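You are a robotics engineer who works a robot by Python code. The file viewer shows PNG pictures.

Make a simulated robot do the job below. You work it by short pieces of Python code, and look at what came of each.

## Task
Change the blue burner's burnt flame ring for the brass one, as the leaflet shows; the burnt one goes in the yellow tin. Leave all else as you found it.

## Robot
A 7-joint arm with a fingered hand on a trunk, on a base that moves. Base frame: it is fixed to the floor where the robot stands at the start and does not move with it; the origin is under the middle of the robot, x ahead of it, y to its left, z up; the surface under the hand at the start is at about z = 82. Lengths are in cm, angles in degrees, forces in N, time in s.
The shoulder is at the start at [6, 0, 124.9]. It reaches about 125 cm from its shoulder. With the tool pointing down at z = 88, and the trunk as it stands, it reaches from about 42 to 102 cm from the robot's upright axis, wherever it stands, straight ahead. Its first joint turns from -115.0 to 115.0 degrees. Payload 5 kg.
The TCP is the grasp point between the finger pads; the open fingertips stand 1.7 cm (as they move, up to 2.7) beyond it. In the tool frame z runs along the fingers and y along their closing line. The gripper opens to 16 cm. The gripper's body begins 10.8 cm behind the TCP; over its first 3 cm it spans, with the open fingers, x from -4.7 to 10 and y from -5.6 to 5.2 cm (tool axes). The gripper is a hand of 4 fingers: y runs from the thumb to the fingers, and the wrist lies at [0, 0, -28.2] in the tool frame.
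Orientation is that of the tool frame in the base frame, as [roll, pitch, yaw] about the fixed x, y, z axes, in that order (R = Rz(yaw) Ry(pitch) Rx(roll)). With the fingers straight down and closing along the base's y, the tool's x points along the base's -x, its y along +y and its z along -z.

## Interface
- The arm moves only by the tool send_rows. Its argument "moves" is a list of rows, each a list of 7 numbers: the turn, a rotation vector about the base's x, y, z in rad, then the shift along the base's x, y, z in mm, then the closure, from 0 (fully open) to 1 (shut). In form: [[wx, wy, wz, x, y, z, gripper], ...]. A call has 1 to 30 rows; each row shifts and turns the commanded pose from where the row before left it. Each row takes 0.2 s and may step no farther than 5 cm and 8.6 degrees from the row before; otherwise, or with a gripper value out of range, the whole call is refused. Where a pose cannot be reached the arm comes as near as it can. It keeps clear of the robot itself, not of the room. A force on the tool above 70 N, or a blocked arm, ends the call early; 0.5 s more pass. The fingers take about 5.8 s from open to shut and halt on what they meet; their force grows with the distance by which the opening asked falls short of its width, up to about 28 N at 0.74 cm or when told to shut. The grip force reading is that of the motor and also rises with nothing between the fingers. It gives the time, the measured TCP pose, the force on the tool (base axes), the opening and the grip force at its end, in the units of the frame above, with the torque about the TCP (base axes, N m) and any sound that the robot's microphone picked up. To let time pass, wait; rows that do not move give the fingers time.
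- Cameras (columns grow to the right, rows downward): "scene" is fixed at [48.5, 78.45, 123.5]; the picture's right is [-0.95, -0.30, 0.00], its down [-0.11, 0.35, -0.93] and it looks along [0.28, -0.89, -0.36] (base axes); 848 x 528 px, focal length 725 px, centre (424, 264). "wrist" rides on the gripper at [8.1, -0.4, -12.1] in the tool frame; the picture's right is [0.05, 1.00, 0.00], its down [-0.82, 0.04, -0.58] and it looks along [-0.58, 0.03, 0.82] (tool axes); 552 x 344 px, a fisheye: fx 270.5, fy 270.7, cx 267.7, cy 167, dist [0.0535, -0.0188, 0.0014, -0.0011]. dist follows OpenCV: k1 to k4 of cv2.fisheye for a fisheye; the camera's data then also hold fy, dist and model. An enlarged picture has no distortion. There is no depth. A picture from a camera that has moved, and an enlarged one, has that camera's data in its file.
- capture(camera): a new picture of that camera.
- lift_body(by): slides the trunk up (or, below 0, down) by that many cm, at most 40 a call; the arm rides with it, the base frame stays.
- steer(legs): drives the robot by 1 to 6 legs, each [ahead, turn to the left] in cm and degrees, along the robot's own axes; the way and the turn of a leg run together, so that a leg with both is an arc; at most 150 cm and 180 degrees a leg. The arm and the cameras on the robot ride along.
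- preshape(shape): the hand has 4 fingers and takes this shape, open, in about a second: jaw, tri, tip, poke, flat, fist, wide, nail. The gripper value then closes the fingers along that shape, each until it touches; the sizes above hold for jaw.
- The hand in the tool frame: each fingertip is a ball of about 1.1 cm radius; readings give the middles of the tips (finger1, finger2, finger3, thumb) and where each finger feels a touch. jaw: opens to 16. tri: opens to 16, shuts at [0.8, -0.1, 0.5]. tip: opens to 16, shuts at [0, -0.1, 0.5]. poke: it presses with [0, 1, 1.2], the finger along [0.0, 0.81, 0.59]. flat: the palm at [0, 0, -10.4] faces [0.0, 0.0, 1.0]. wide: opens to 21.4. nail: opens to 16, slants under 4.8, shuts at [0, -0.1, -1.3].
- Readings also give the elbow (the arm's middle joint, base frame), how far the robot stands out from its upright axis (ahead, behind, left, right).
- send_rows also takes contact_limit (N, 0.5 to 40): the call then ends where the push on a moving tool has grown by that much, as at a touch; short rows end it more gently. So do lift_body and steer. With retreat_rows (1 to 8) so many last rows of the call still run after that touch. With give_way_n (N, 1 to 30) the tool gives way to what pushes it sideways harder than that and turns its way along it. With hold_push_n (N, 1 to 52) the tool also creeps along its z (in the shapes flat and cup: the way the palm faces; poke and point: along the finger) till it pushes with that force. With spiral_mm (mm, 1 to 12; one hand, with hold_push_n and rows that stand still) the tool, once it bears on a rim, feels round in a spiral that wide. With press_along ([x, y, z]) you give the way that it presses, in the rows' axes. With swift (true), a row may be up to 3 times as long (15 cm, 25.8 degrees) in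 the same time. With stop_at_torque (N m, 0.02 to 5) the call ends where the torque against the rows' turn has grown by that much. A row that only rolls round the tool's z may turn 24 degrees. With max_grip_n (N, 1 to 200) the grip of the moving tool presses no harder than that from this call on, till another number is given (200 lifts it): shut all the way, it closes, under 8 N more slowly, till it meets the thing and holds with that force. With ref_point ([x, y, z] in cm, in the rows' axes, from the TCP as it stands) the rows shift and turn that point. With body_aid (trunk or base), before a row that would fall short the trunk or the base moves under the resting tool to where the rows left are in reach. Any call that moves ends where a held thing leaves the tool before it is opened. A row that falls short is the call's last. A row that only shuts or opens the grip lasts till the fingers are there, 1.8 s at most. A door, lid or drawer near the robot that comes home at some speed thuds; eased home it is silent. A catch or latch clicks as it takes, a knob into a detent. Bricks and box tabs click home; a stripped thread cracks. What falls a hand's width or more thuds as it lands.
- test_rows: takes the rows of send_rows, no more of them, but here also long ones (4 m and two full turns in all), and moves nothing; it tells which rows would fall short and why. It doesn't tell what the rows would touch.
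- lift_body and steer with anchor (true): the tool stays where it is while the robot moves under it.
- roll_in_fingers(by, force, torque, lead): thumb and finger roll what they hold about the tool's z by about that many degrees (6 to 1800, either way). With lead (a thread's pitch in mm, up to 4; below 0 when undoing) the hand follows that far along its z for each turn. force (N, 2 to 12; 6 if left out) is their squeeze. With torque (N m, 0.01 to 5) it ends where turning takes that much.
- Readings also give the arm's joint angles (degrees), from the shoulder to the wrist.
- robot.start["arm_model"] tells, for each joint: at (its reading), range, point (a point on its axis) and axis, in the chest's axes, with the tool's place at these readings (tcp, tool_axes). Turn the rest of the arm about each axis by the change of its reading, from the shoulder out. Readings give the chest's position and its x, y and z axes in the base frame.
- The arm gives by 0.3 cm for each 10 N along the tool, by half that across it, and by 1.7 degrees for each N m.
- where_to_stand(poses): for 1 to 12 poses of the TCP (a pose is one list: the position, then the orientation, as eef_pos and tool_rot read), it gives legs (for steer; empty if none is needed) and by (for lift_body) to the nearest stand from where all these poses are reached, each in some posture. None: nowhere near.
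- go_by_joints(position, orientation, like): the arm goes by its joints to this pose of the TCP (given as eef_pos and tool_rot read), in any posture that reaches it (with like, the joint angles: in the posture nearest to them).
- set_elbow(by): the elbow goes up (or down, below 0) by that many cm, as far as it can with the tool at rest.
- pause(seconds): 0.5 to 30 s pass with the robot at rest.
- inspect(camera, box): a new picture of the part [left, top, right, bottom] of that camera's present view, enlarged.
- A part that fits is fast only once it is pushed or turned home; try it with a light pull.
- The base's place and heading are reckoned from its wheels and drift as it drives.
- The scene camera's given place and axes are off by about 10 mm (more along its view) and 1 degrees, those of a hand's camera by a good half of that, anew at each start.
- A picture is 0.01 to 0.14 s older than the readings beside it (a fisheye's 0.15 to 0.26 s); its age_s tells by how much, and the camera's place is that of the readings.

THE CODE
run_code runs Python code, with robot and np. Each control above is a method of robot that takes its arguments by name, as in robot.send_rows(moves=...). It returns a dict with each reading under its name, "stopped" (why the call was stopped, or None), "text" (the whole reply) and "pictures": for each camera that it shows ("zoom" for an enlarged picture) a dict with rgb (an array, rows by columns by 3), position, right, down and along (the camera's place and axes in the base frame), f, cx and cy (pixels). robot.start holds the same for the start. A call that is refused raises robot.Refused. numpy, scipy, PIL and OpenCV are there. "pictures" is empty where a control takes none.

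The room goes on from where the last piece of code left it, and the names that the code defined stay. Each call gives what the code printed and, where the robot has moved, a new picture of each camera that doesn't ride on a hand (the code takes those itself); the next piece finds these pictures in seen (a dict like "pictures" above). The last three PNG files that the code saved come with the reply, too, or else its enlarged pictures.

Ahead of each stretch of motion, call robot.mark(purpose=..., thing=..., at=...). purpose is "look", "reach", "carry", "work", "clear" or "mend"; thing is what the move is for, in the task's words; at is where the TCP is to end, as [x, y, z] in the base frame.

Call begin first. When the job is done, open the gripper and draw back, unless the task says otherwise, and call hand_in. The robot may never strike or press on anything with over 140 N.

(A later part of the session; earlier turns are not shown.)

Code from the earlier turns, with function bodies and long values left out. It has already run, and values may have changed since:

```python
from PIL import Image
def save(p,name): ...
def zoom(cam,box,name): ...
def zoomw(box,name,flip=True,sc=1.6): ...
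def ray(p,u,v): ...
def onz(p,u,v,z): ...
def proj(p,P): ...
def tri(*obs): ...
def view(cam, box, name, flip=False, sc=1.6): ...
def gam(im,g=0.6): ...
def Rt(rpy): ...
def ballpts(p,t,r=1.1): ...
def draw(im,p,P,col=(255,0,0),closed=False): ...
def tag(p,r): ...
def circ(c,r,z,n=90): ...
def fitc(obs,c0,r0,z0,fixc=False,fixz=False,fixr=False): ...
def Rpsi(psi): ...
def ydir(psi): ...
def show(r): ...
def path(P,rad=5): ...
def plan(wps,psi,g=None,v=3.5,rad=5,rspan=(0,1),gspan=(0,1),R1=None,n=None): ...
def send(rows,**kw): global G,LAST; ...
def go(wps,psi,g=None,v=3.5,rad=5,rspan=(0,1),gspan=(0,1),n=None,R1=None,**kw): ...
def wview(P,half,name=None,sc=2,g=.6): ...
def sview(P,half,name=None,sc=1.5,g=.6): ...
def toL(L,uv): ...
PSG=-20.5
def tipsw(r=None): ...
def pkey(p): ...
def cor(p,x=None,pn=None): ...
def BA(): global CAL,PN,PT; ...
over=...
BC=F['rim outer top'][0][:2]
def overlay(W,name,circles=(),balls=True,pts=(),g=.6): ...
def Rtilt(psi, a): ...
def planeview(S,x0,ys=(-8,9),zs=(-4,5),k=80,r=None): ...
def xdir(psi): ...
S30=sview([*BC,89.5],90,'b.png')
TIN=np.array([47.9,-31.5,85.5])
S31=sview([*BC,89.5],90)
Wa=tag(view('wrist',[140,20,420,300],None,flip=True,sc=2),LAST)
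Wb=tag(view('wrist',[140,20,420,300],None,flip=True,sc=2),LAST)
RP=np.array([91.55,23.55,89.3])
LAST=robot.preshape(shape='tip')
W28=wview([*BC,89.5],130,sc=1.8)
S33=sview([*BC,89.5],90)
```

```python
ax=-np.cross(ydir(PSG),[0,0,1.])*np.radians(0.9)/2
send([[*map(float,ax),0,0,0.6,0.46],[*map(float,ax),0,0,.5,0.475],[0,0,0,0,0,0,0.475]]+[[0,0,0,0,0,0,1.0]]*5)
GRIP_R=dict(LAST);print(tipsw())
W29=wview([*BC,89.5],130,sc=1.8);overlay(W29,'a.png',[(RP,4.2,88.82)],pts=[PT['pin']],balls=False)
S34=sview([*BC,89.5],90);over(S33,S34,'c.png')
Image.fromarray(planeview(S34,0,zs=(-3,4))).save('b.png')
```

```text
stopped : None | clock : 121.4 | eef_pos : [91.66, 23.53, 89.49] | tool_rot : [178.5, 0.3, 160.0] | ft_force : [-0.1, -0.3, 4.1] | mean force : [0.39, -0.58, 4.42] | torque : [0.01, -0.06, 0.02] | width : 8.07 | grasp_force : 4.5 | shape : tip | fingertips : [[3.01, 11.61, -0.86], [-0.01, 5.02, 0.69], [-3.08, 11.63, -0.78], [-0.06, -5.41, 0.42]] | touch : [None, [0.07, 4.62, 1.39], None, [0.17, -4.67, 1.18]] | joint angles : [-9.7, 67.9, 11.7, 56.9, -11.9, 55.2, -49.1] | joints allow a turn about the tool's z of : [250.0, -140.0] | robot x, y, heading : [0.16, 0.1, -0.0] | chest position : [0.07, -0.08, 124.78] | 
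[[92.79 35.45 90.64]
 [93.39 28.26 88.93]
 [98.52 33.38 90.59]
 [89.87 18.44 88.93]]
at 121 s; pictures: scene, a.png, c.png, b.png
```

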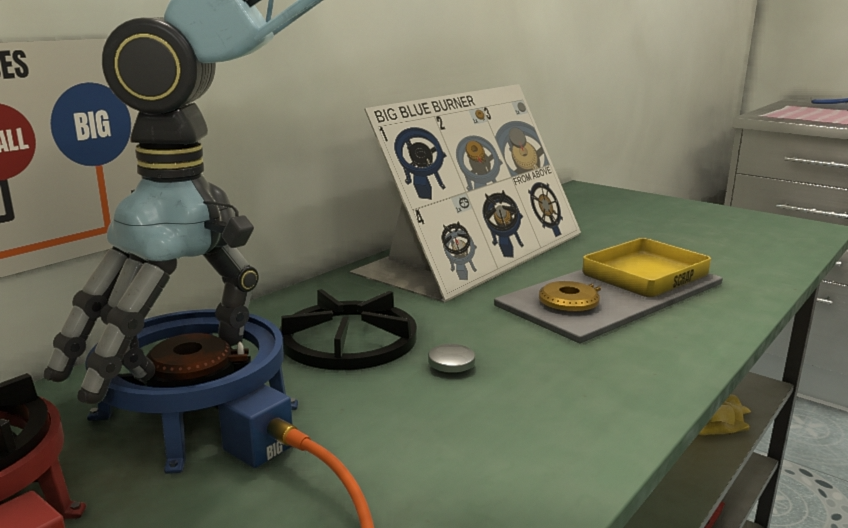

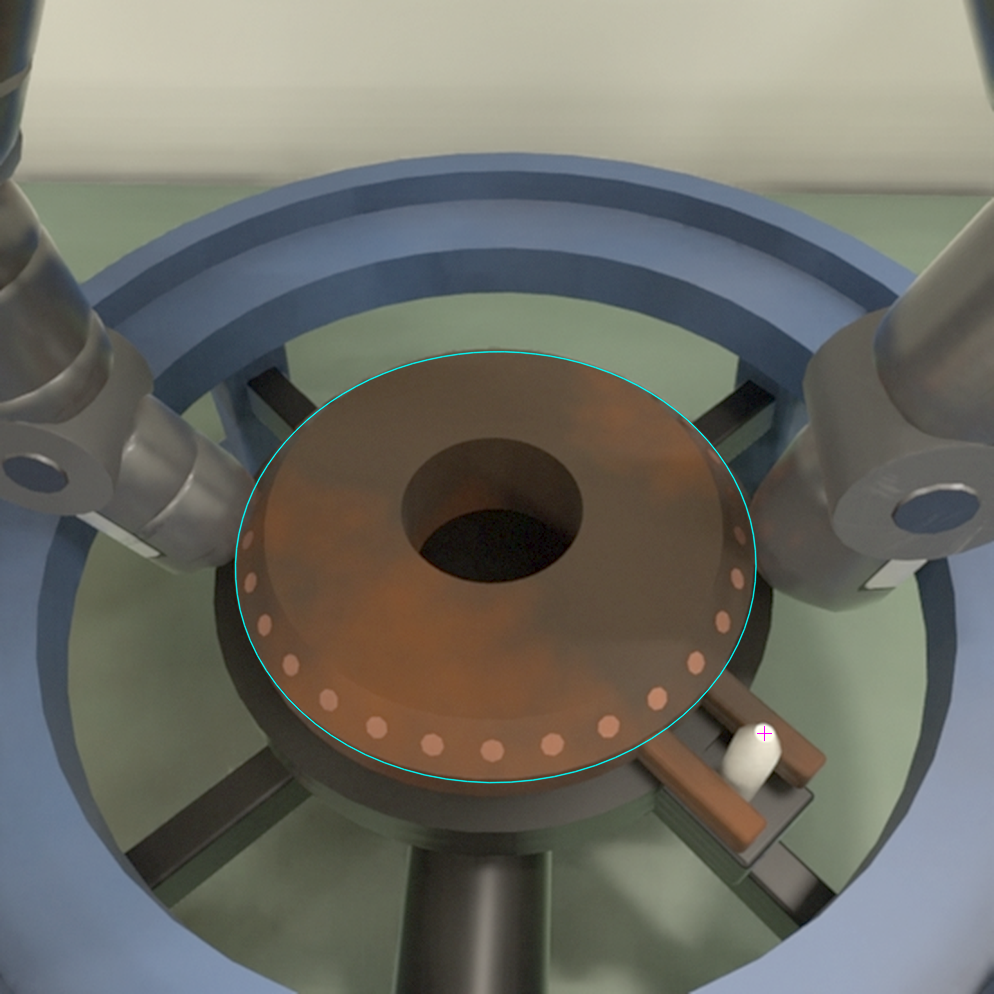

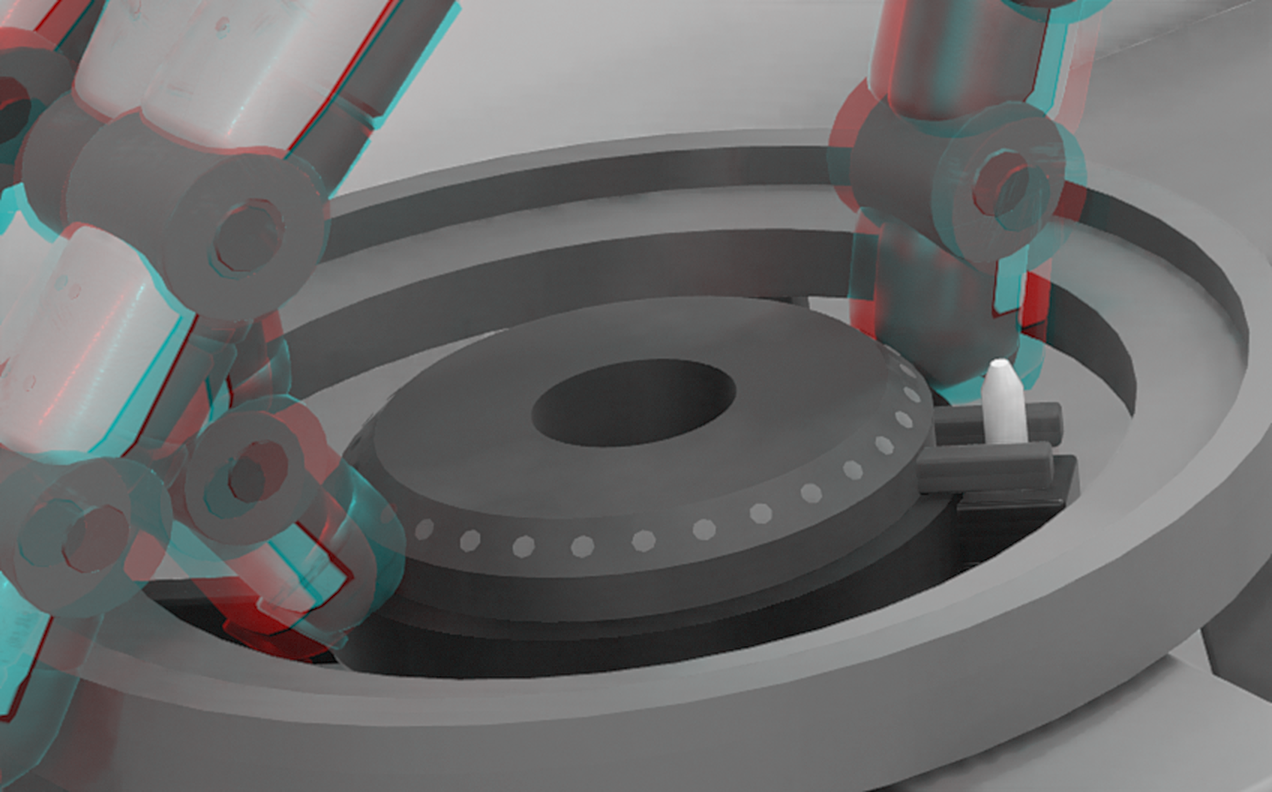

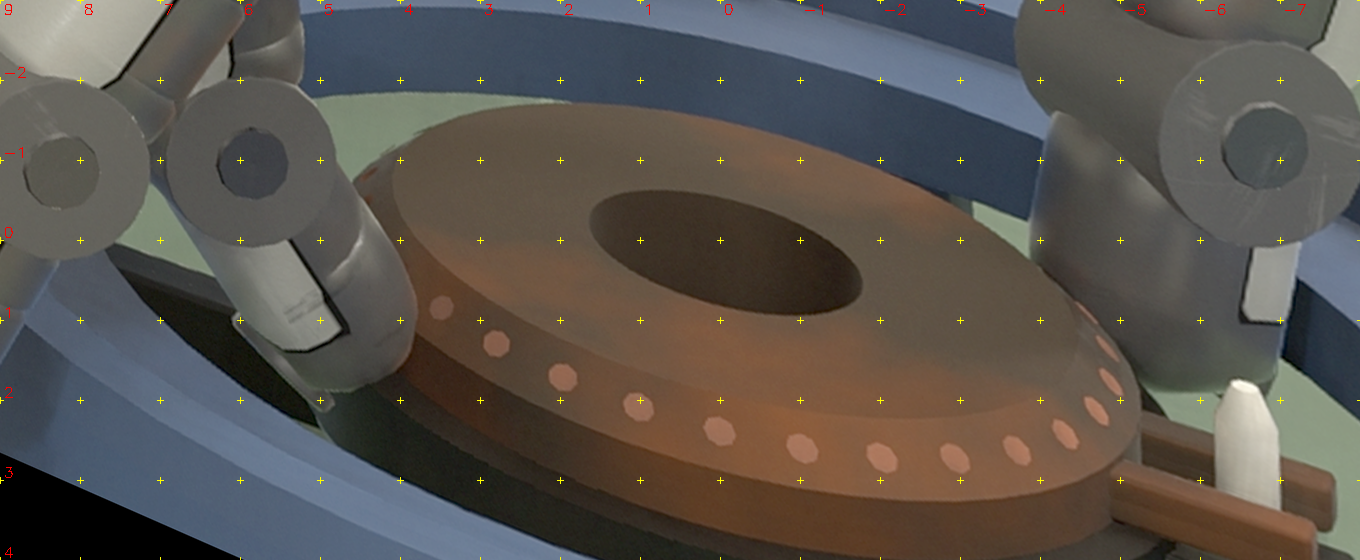

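```python
for i in range(3):
    send([[0,0,0,0,0,0.6 if i==0 else 0.3,1.0]]*2+[[0,0,0,0,0,0,1.0]]*4)
    if LAST['grasp_force']>12: break
print(tipsw())
GRIP_R=dict(LAST)
S35=sview([*BC,89.5],90);over(S34,S35,'c.png')
```

```text
stopped : None | clock : 122.9 | eef_pos : [91.65, 23.47, 89.61] | tool_rot : [178.6, 0.3, 160.1] | ft_force : [0.0, 0.4, 4.4] | mean force : [0.28, -0.57, 4.35] | torque : [-0.05, 0.01, 0.01] | width : 7.51 | grasp_force : 8.1 | shape : tip | fingertips : [[2.96, 11.51, -0.64], [-0.02, 4.66, 0.54], [-2.99, 11.52, -0.7], [-0.02, -5.13, 0.43]] | touch : [None, [-0.03, 4.12, 0.86], None, [0.13, -4.38, 0.95]] | joint angles : [-9.8, 67.9, 11.7, 56.6, -12.0, 55.5, -49.1] | joints allow a turn about the tool's z of : [250.0, -140.0] | robot x, y, heading : [0.16, 0.1, -0.0] | chest position : [0.08, -0.07, 124.78] | 
stopped : None | clock : 124.4 | eef_pos : [91.63, 23.43, 89.63] | tool_rot : [178.6, 0.3, 160.1] | ft_force : [1.3, -0.4, 4.4] | mean force : [1.08, -0.46, 4.74] | torque : [-0.01, -0.03, 0.01] | width : 7.51 | grasp_force : 7.9 | shape : tip | fingertips : [[2.92, 11.37, -0.61], [0.02, 4.84, 0.6], [-3.05, 11.14, -0.54], [-0.02, -5.13, 0.43]] | touch : [None, [0.01, 4.1, 0.85], None, [0.06, -4.3, 0.97]] | joint angles : [-9.7, 67.8, 11.7, 56.9, -11.9, 55.3, -49.1] | joints allow a turn about the tool's z of : [250.0, -140.0] | robot x, y, heading : [0.16, 0.1, -0.0] | chest position : [0.08, -0.07, 124.78] | 
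stopped : None | clock : 125.7 | eef_pos : [91.65, 23.45, 89.65] | tool_rot : [178.6, 0.2, 160.1] | ft_force : [-0.1, -0.3, 4.0] | mean force : [-0.23, -0.13, 3.32] | torque : [0.06, 0.0, -0.03] | width : 7.5 | grasp_force : 8.6 | shape : tip | fingertips : [[3.06, 11.23, -0.44], [0.02, 4.84, 0.6], [-3.05, 11.14, -0.54], [-0.02, -5.13, 0.43]] | touch : [None, [-0.03, 4.02, 0.85], None, [0.02, -4.21, 0.89]] | joint angles : [-9.7, 67.9, 11.7, 56.7, -11.9, 55.4, -49.2] | joints allow a turn about the tool's z of : [250.0, -140.0] | robot x, y, heading : [0.16, 0.1, -0.0] | chest position : [0.08, -0.07, 124.78] | 
[[92.59 35.04 90.35]
 [93.28 28.02 89.17]
 [98.3  32.87 90.47]
 [89.93 18.63 89.09]]
at 126 s; pictures: scene, c.png
```

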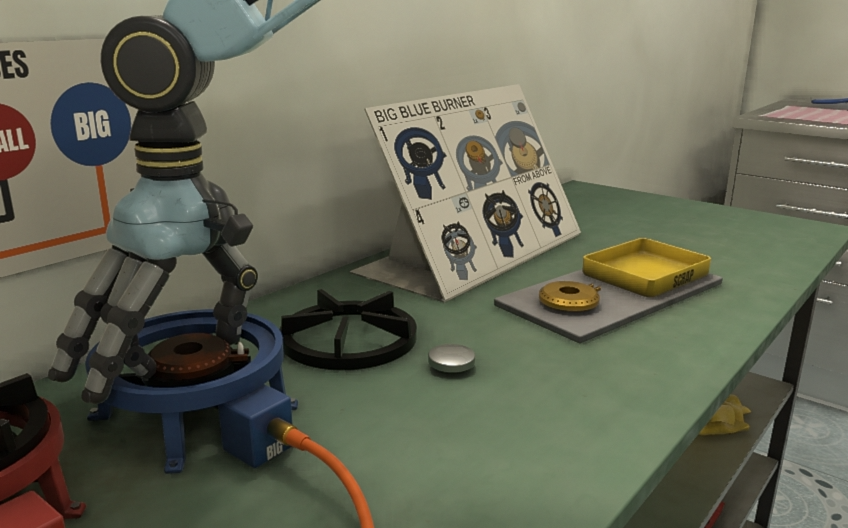

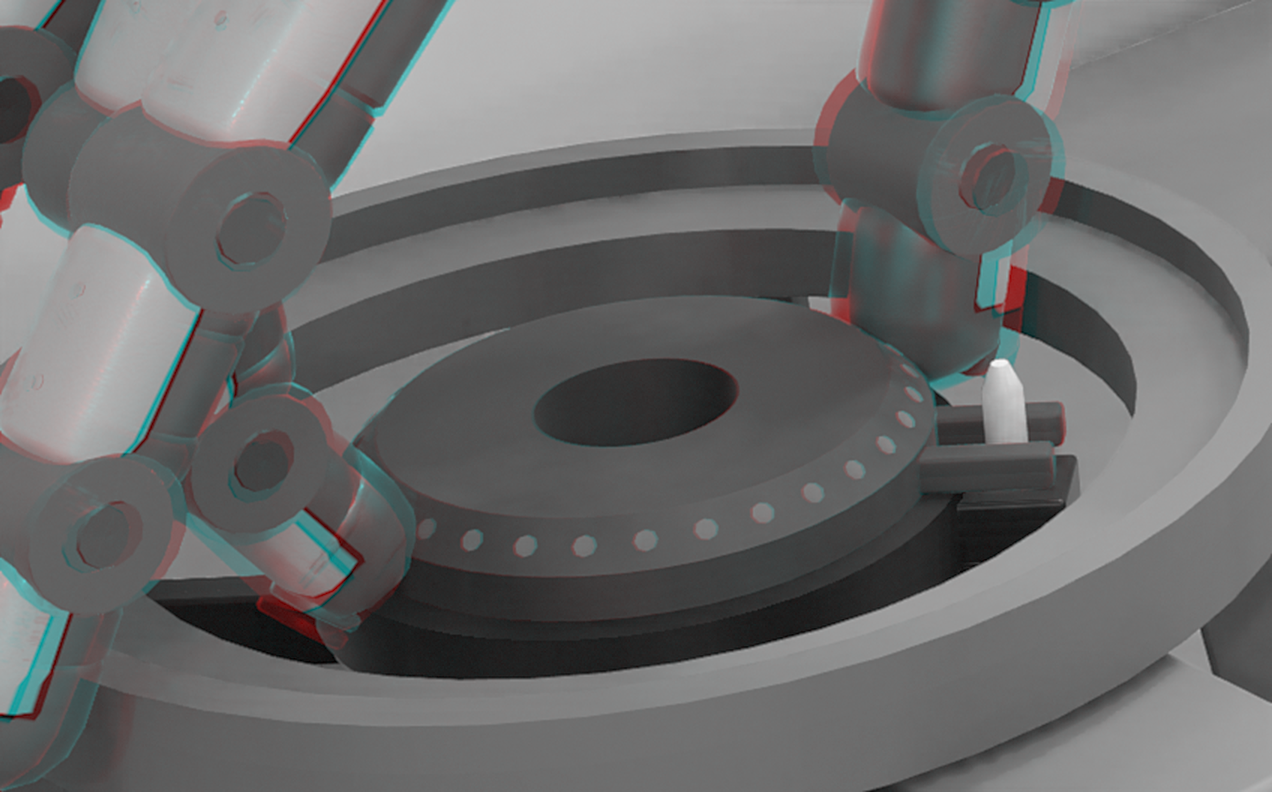

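```python
send([[0,0,0,0,0,0.9,1.0]]*3+[[0,0,0,0,0,0,1.0]]*3,max_grip_n=20)
print(tipsw())
S36=sview([*BC,89.5],90);over(S35,S36,'c.png')
```

```text
stopped : None | clock : 127.1 | eef_pos : [91.66, 23.59, 90.12] | tool_rot : [178.6, 0.2, 160.0] | ft_force : [0.3, -0.1, 4.6] | mean force : [0.5, -0.33, 2.65] | torque : [0.02, 0.01, -0.02] | width : 7.23 | grasp_force : 5.0 | shape : tip | fingertips : [[3.01, 11.24, -0.61], [0.01, 4.59, 0.61], [-3.03, 11.28, -0.59], [-0.04, -4.98, 0.46]] | touch : [None, [0.05, 4.0, 1.23], None, [-0.04, -4.1, 0.99]] | joint angles : [-9.7, 67.5, 11.7, 57.0, -11.9, 55.5, -49.0] | joints allow a turn about the tool's z of : [250.0, -140.0] | robot x, y, heading : [0.16, 0.1, -0.0] | chest position : [0.08, -0.07, 124.78] | 
[[92.67 35.17 90.99]
 [93.23 27.92 89.62]
 [98.36 33.14 91.  ]
 [90.   18.91 89.54]]
at 127 s; pictures: scene, c.png
```

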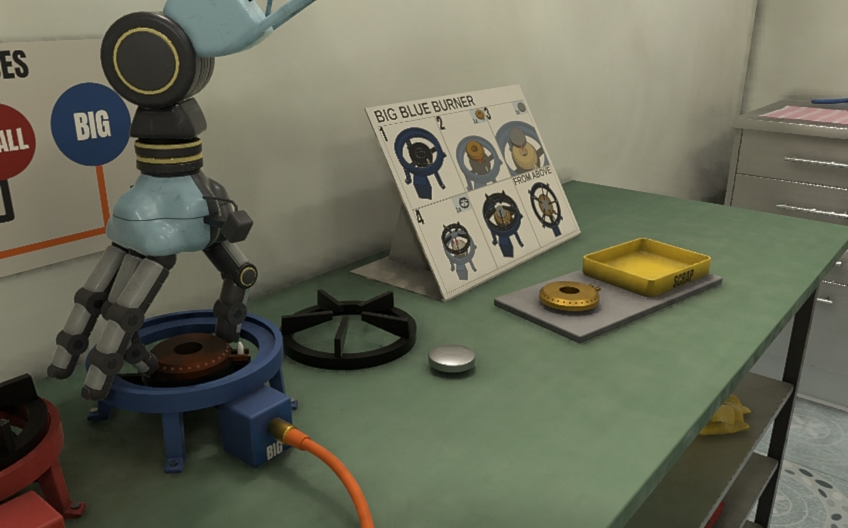

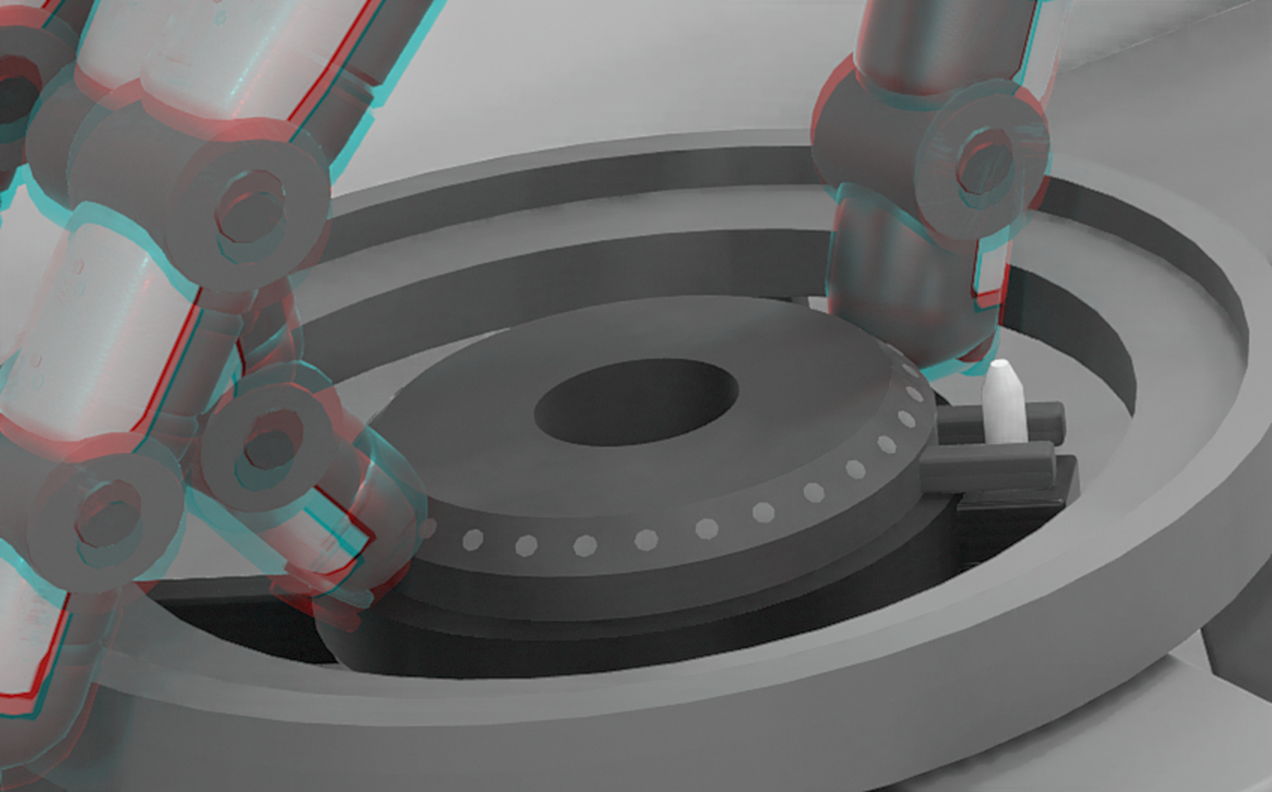

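```python
RP=np.array([91.55,23.55,88.93])
robot.mark(purpose='mend',thing='burnt flame ring, grip anew from below its wall',at=RP.tolist())
send([[0,0,0,0,0,0,0.435]],max_grip_n=200)
go([RP],None,R1=Rtilt(PSG,1.0),n=5,contact_limit=10)
print(tipsw())
send([[0,0,0,0,0,0,1.0]]*6)
print(tipsw())
S37=sview([*BC,89.5],90)
Image.fromarray(planeview(S37,0,zs=(-3,4))).save('b.png')
W30=wview([*BC,89.5],130,sc=1.8);overlay(W30,'a.png',[(RP,4.2,88.82)],pts=[PT['pin']],balls=False)
```

```text
stopped : None | clock : 128.8 | eef_pos : [91.63, 23.59, 89.86] | tool_rot : [178.6, 0.2, 160.0] | ft_force : [0.3, -0.1, 0.7] | mean force : [-0.18, -0.38, 1.26] | torque : [-0.02, 0.01, -0.01] | width : 9.28 | grasp_force : 0.1 | shape : tip | fingertips : [[3.02, 12.37, -1.4], [0.1, 5.62, 0.61], [-3.05, 12.24, -1.39], [-0.03, -5.77, 0.42]] | joint angles : [-9.7, 67.6, 11.7, 56.9, -11.9, 55.5, -49.0] | joints allow a turn about the tool's z of : [250.0, -140.0] | robot x, y, heading : [0.16, 0.1, -0.0] | chest position : [0.11, -0.06, 124.78] | 
stopped : None | clock : 130.3 | eef_pos : [91.6, 23.53, 89.07] | tool_rot : [179.1, -0.2, 159.4] | ft_force : [1.4, -0.2, 1.3] | torque : [-0.05, -0.04, -0.01] | width : 8.95 | grasp_force : 6.6 | shape : tip | fingertips : [[3.0, 12.07, -1.14], [0.01, 5.44, 0.58], [-3.06, 12.06, -1.12], [-0.05, -5.68, 0.32]] | touch : [None, [0.07, 4.75, 0.93], None, [0.09, -4.64, 0.75]] | joint angles : [-9.9, 68.6, 11.5, 56.0, -11.8, 55.9, -48.6] | joints allow a turn about the tool's z of : [250.0, -140.0] | robot x, y, heading : [0.16, 0.1, -0.0] | chest position : [0.11, -0.05, 124.78] | 
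[[93.04 35.86 90.41]
 [93.51 28.63 88.58]
 [98.71 33.72 90.37]
 [89.65 18.2  88.66]]
stopped : None | clock : 132.2 | eef_pos : [91.63, 23.65, 89.69] | tool_rot : [178.6, 0.3, 159.3] | ft_force : [0.2, 1.4, 15.4] | mean force : [1.37, 0.65, 8.09] | torque : [0.28, -0.04, 0.02] | width : 7.22 | grasp_force : 8.5 | shape : tip | fingertips : [[2.95, 9.95, 0.24], [-0.06, 4.51, 0.53], [-2.97, 9.93, 0.17], [0.05, -5.03, 0.3]] | touch : [[2.88, 8.94, 0.23], [-0.06, 4.01, 0.89], None, [0.01, -4.22, 0.78]] | joint angles : [-9.9, 68.1, 11.5, 56.3, -11.8, 55.6, -48.4] | joints allow a turn about the tool's z of : [250.0, -140.0] | robot x, y, heading : [0.16, 0.1, -0.0] | chest position : [-0.17, -0.03, 124.92] | 
[[92.39 34.   89.68]
 [93.29 27.86 89.27]
 [97.92 31.89 89.78]
 [89.81 18.97 89.27]]
at 132 s; pictures: scene, b.png, a.png
```

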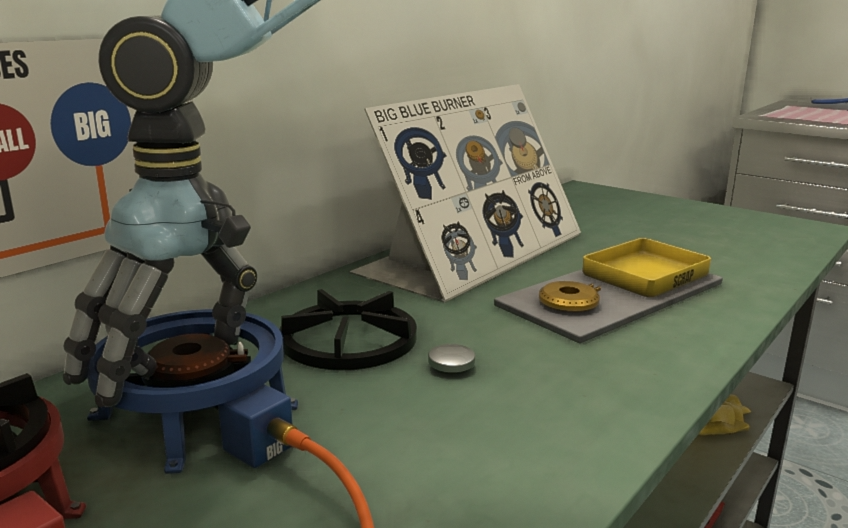

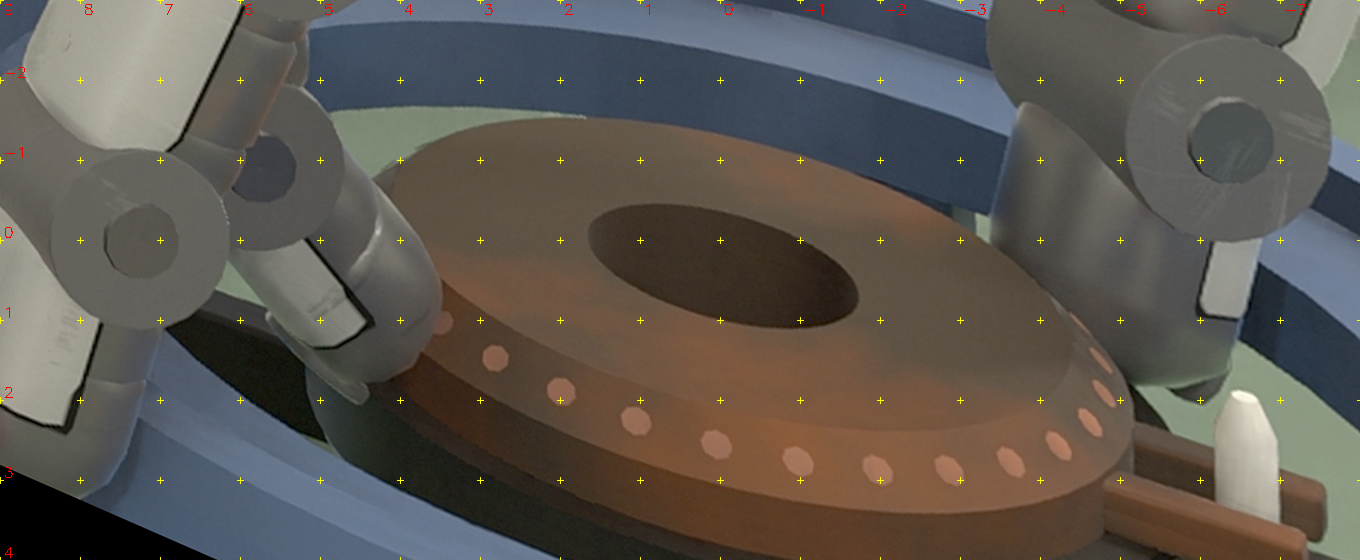

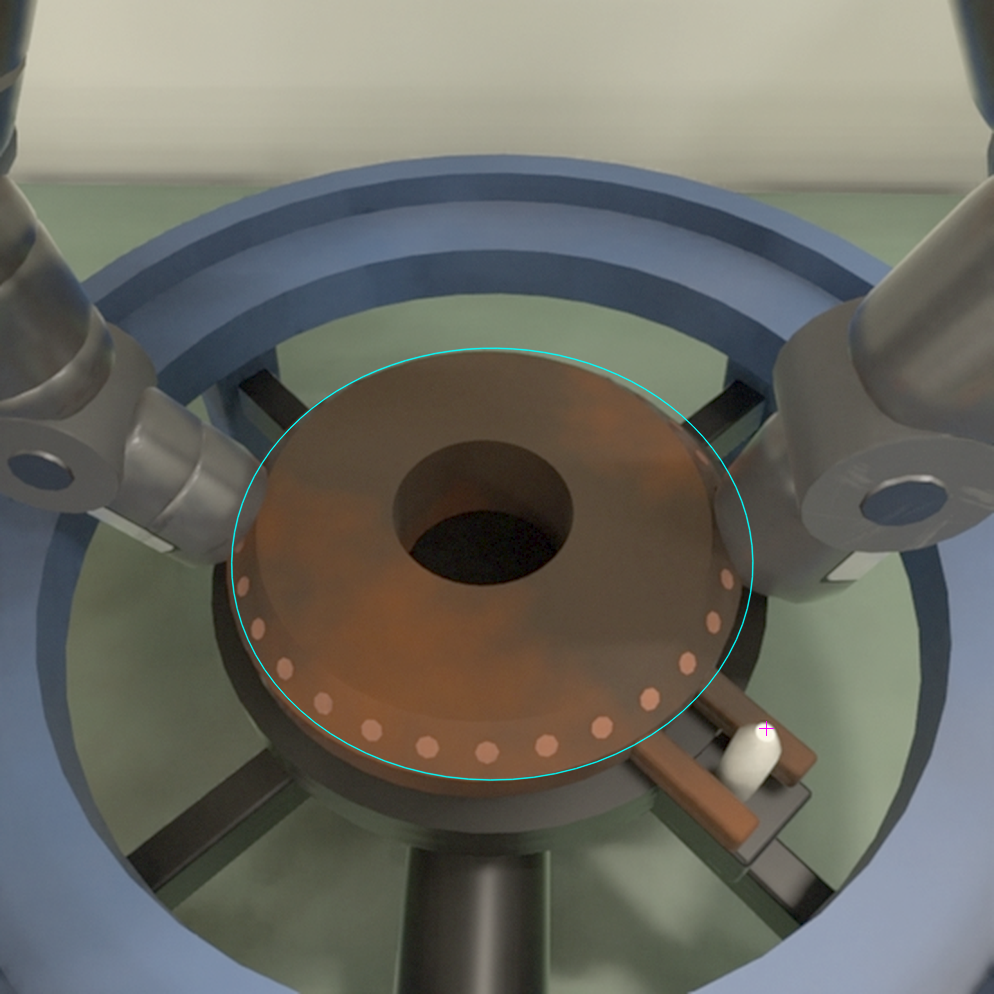

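```python
ax=np.cross(ydir(PSG),[0,0,1.])*np.radians(0.6)/5
send([[*map(float,ax),0,0,-1.5,1.0]]*5+[[0,0,0,0,0,0,1.0]]*2)
print(tipsw())
S38=sview([*BC,89.5],90);over(S37,S38,'c.png')
```

```text
stopped : None | clock : 134.1 | eef_pos : [91.63, 23.54, 89.5] | tool_rot : [178.7, 0.4, 159.2] | ft_force : [-2.3, -1.3, 27.3] | mean force : [-1.59, -0.27, 26.33] | torque : [-0.09, 0.03, 0.0] | width : 7.21 | grasp_force : 17.6 | shape : tip | fingertips : [[3.02, 10.83, -0.22], [0.01, 4.71, 0.5], [-3.0, 10.79, -0.21], [0.06, -4.86, 0.29]] | touch : [None, [0.12, 4.8, 1.54], None, [0.12, -4.46, 1.03]] | joint angles : [-9.9, 68.2, 11.5, 56.3, -11.9, 55.4, -48.5] | joints allow a turn about the tool's z of : [250.0, -140.0] | robot x, y, heading : [0.16, 0.1, -0.0] | chest position : [-0.24, -0.01, 124.92] | 
[[92.65 34.73 89.94]
 [93.3  27.96 89.11]
 [98.26 32.56 89.98]
 [89.85 19.02 89.1 ]]
at 134 s; pictures: scene, c.png
```

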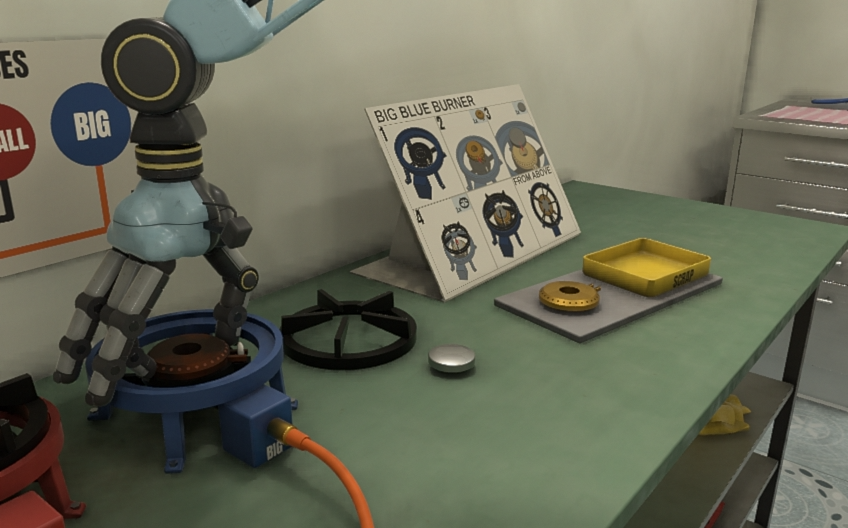

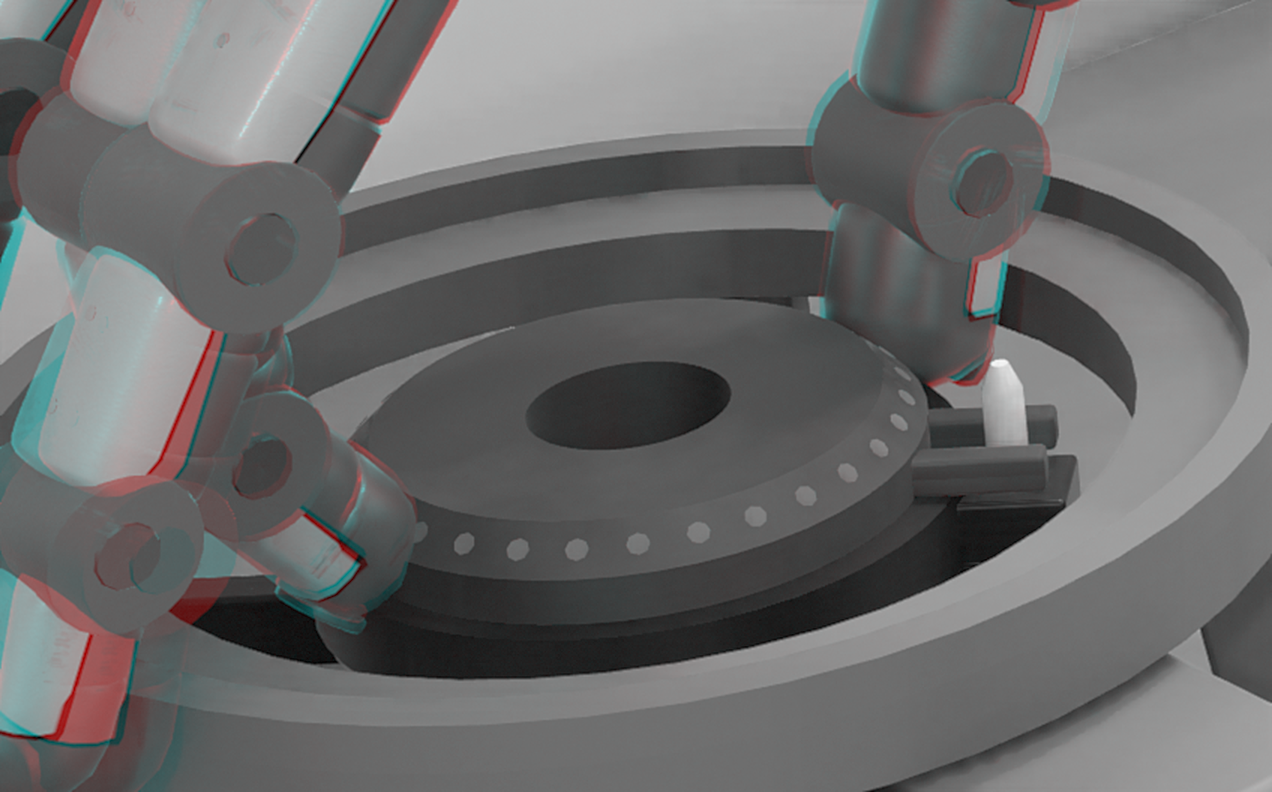

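```python
send([[0,0,0,0,0,z,1.0] for z in (3,3,3,2,1.5,1,1,1,1,1,1,1,1)]+[[0,0,0,0,0,0,1.0]]*2)
print(tipsw())
S39=sview([*BC,89.5],90);over(S38,S39,'c.png')
```

```text
stopped : None | clock : 137.4 | eef_pos : [91.62, 23.57, 90.5] | tool_rot : [178.5, 0.1, 159.2] | ft_force : [1.6, -0.1, 6.5] | mean force : [1.93, 0.1, 5.68] | torque : [-0.01, -0.04, -0.01] | width : 6.42 | grasp_force : 5.0 | shape : tip | fingertips : [[3.02, 11.7, -0.82], [-0.02, 4.24, 0.64], [-3.04, 11.56, -0.65], [-0.01, -4.36, 0.44]] | touch : [None, [-0.04, 3.56, 1.13], None, [0.03, -3.67, 1.13]] | joint angles : [-9.7, 67.1, 11.7, 57.1, -11.7, 55.7, -48.5] | joints allow a turn about the tool's z of : [250.0, -140.0] | robot x, y, heading : [0.16, 0.1, -0.0] | chest position : [-0.01, 0.09, 124.81] | 
[[92.94 35.56 91.62]
 [93.15 27.54 89.97]
 [98.56 33.28 91.46]
 [90.09 19.5  89.95]]
at 137 s; pictures: scene, c.png
```

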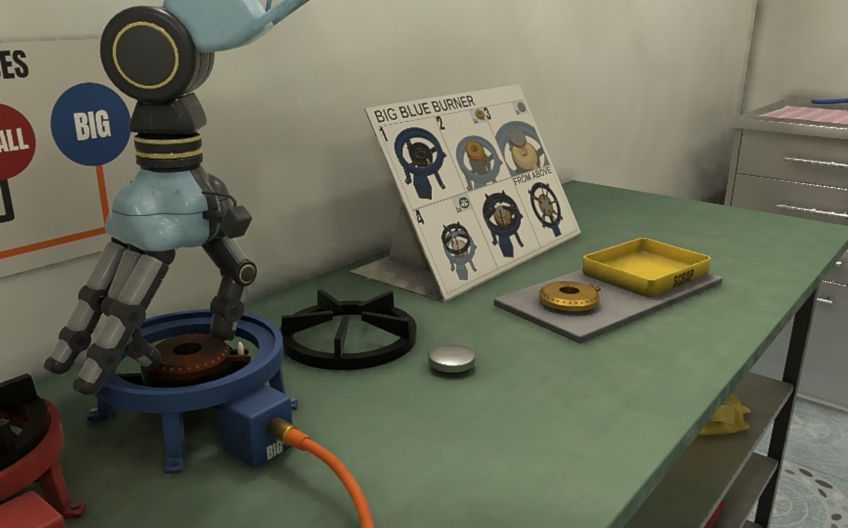

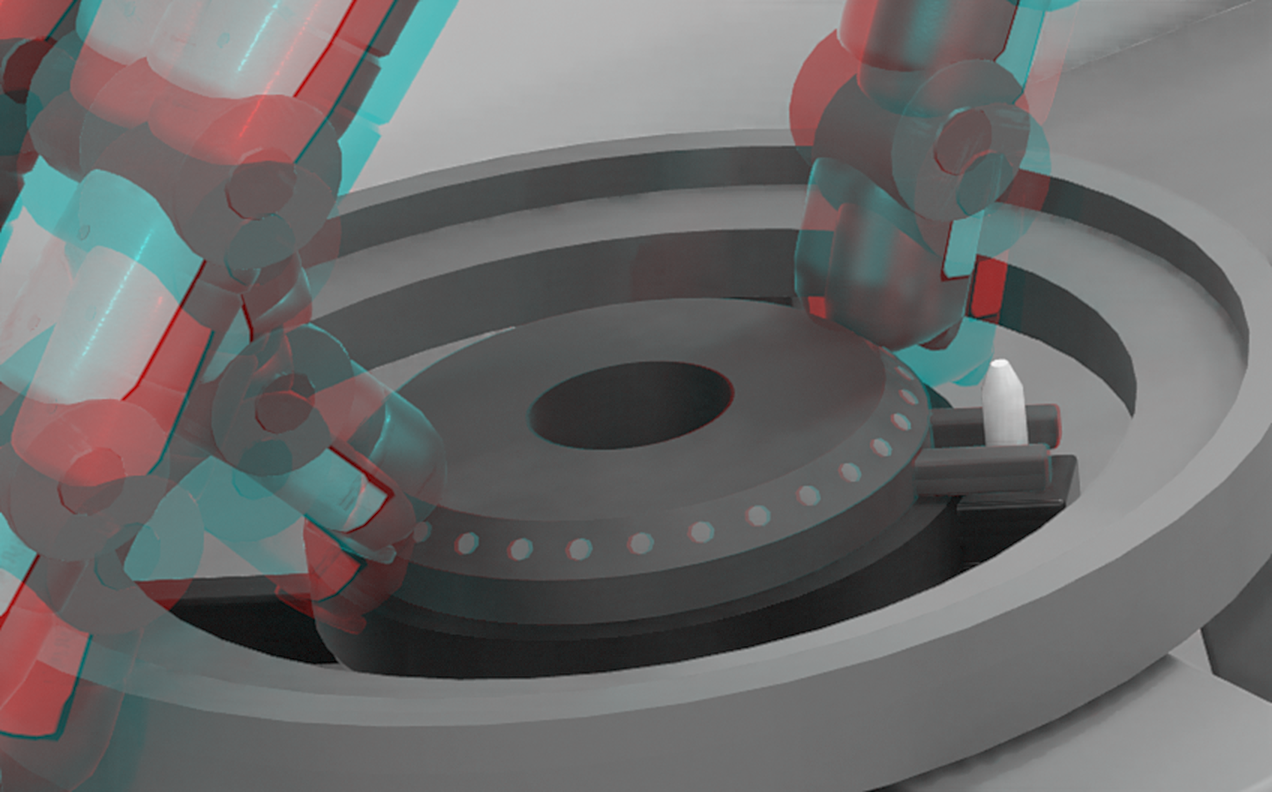

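```python
PSR=-62.0
RC=np.array([91.55,23.57])
NP_=np.r_[RC,91.3]+3.1*ydir(PSR)
robot.mark(purpose='mend',thing='burnt flame ring, nail pinch between its hole and outer wall',at=[float(NP_[0]),float(NP_[1]),89.0])
send([[0,0,0,0,0,0,0.55]]+[[0,0,0,0,0,z,0.55] for z in (4,8,9,6,3)])
LAST=robot.preshape(shape='nail');G=0.0
rows=plan([NP_+[0,0,2.2],NP_],None,R1=Rtilt(PSR,-6),g=0.835,n=27,rad=1,rspan=(0,.7),gspan=(0,.95))
print(robot.test_rows(moves=rows)['text'])
send(rows)
print(tipsw())
S40=sview([*RC+2*ydir(PSR)[:2],90.5],100)
Image.fromarray(planeview(S40,0,zs=(-4,5))).save('b.png')
W31=wview([*RC+2*ydir(PSR)[:2],90],130,sc=1.8);overlay(W31,'a.png',[(RC,4.2,88.82),(RC,1.42,89.43)],pts=[PT['pin']])
```

```text
stopped : None | clock : 140.7 | eef_pos : [91.56, 23.68, 93.21] | tool_rot : [178.5, 0.1, 159.3] | ft_force : [-0.1, 0.5, 1.1] | torque : [-0.03, 0.0, 0.02] | width : 7.24 | grasp_force : 0.1 | shape : tip | fingertips : [[2.96, 12.17, -1.27], [0.0, 4.64, 0.62], [-2.9, 12.32, -1.39], [-0.02, -4.9, 0.36]] | joint angles : [-9.6, 65.3, 11.9, 57.4, -11.5, 57.4, -48.6] | joints allow a turn about the tool's z of : [250.0, -140.0] | robot x, y, heading : [0.16, 0.1, -0.0] | chest position : [-0.0, 0.1, 124.81] | 
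every row is in reach
fingertips at the last pose, as now bent (base frame): [[103.7, 33.3, 91.4], [102.1, 29.1, 89.7], [106.7, 28.1, 91.4], [86.2, 20.6, 91.8]]
stopped : None | clock : 147.4 | eef_pos : [94.18, 25.01, 91.36] | tool_rot : [-174.1, 0.0, 118.0] | ft_force : [0.0, -1.3, -0.7] | torque : [0.03, 0.01, 0.03] | width : 2.49 | grasp_force : 0.0 | shape : nail | fingertips : [[3.01, 12.29, -1.32], [-0.04, 2.25, -1.24], [-2.91, 12.38, -1.55], [0.04, -2.59, -1.45]] | joint angles : [-15.3, 77.9, 3.5, 32.1, -4.8, 75.9, -10.5] | joints allow a turn about the tool's z of : [190.0, -170.0] | robot x, y, heading : [0.16, 0.1, -0.0] | chest position : [0.02, 0.1, 124.81] | 
[[103.68  33.47  91.41]
 [ 96.29  26.09  92.36]
 [106.56  28.3   91.63]
 [ 92.02  23.91  93.07]]
at 147 s; pictures: scene, b.png, a.png
```

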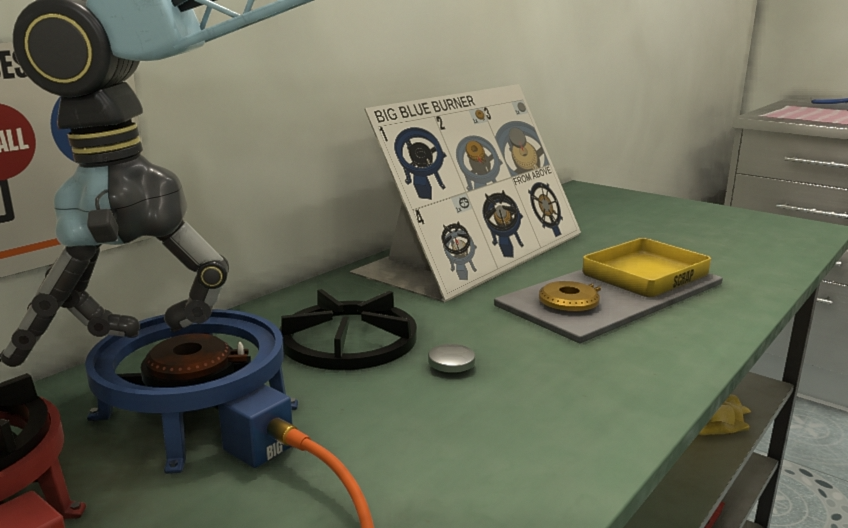

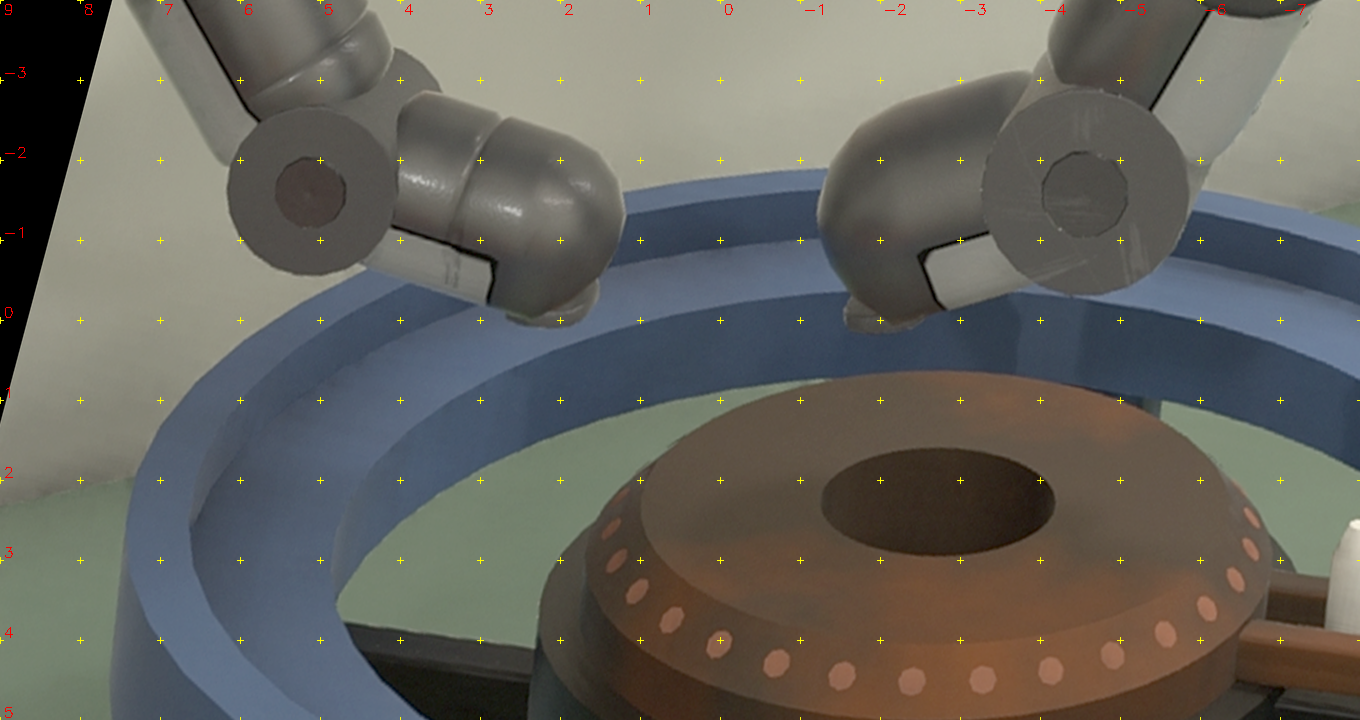

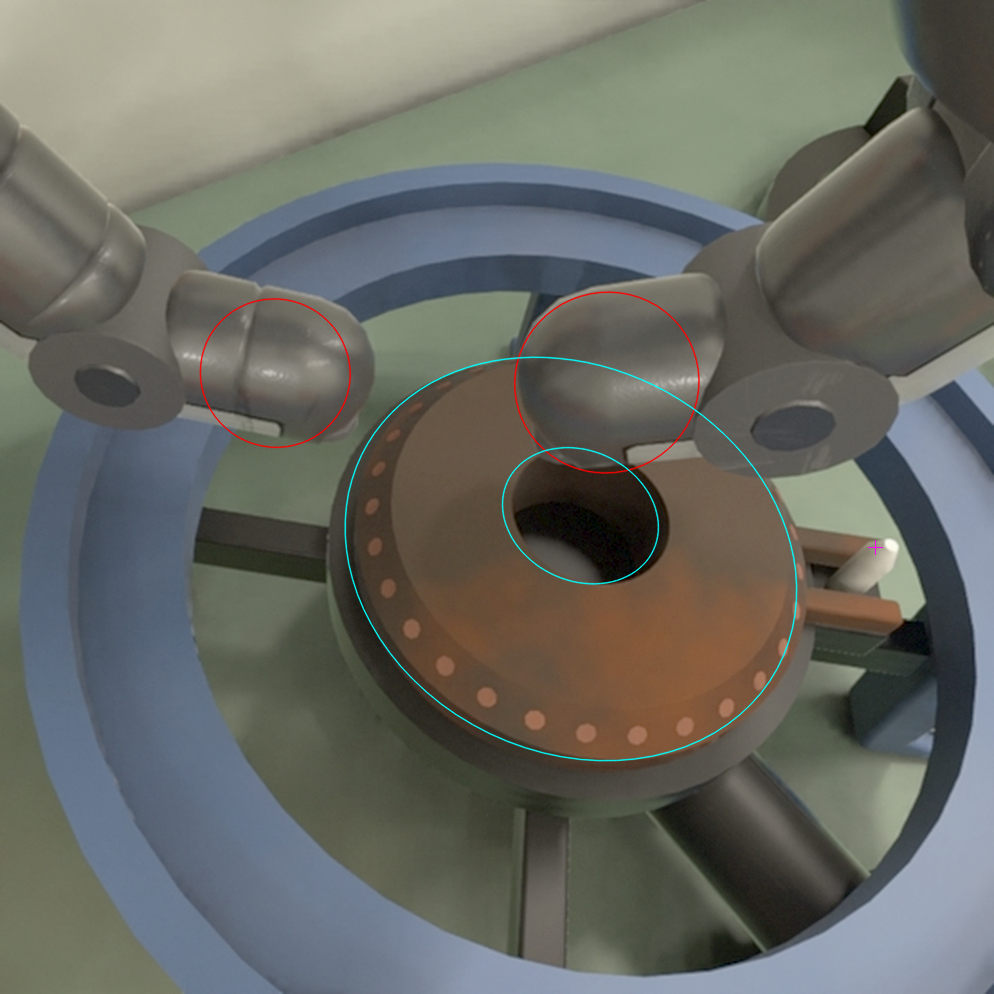

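```python
p=np.array(LAST['eef_pos'])
tgt=np.r_[p[:2],88.75]-0.08*ydir(PSR)
rows=plan([tgt],None,R1=Rtilt(PSR,-7.5),g=0.80,n=10,rspan=(0,.5),gspan=(0,.1))
t=robot.test_rows(moves=rows)['text'];print(t)
if t.startswith('every'):
    send(rows,contact_limit=4)
    print(tipsw())
    S41=sview([*RC+2*ydir(PSR)[:2],89.5],100)
    Image.fromarray(planeview(S41,0,zs=(-4,4))).save('b.png')
    W32=wview([*RC+2*ydir(PSR)[:2],89.5],130,sc=1.8);overlay(W32,'a.png',balls=False)
```

```text
every row is in reach
fingertips at the last pose, as now bent (base frame): [[103.7, 33.3, 88.4], [96.3, 26.0, 89.6], [106.6, 28.1, 88.6], [92.0, 23.8, 90.5]]
stopped : stopped in row 10: the force on the tool changed by as much as was asked; the commanded pose now lies on the row's line, as far along as the tool got | clock : 150.1 | eef_pos : [94.21, 24.86, 89.12] | tool_rot : [-173.0, 0.0, 118.0] | ft_force : [-1.3, 1.1, 0.8] | torque : [0.02, -0.01, 0.02] | width : 3.07 | grasp_force : 0.0 | shape : nail | fingertips : [[3.01, 12.47, -1.57], [-0.05, 2.57, -1.07], [-3.1, 12.48, -1.41], [-0.05, -2.87, -1.29]] | touch : [None, [0.12, 5.88, -1.31], None, None] | joint angles : [-15.4, 81.5, 3.3, 27.4, -4.9, 78.1, -10.6] | joints allow a turn about the tool's z of : [190.0, -170.0] | robot x, y, heading : [0.16, 0.1, -0.0] | chest position : [0.01, 0.1, 124.8] | stopped in row 10 : the force on the tool changed by as much as was asked; the commanded pose now lies on the row's line, as far along as the tool got | 
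[[103.89  33.42  89.16]
 [ 96.6   26.07  89.87]
 [106.75  28.02  89.  ]
 [ 91.86  23.55  90.75]]
at 150 s; pictures: scene, b.png, a.png
```

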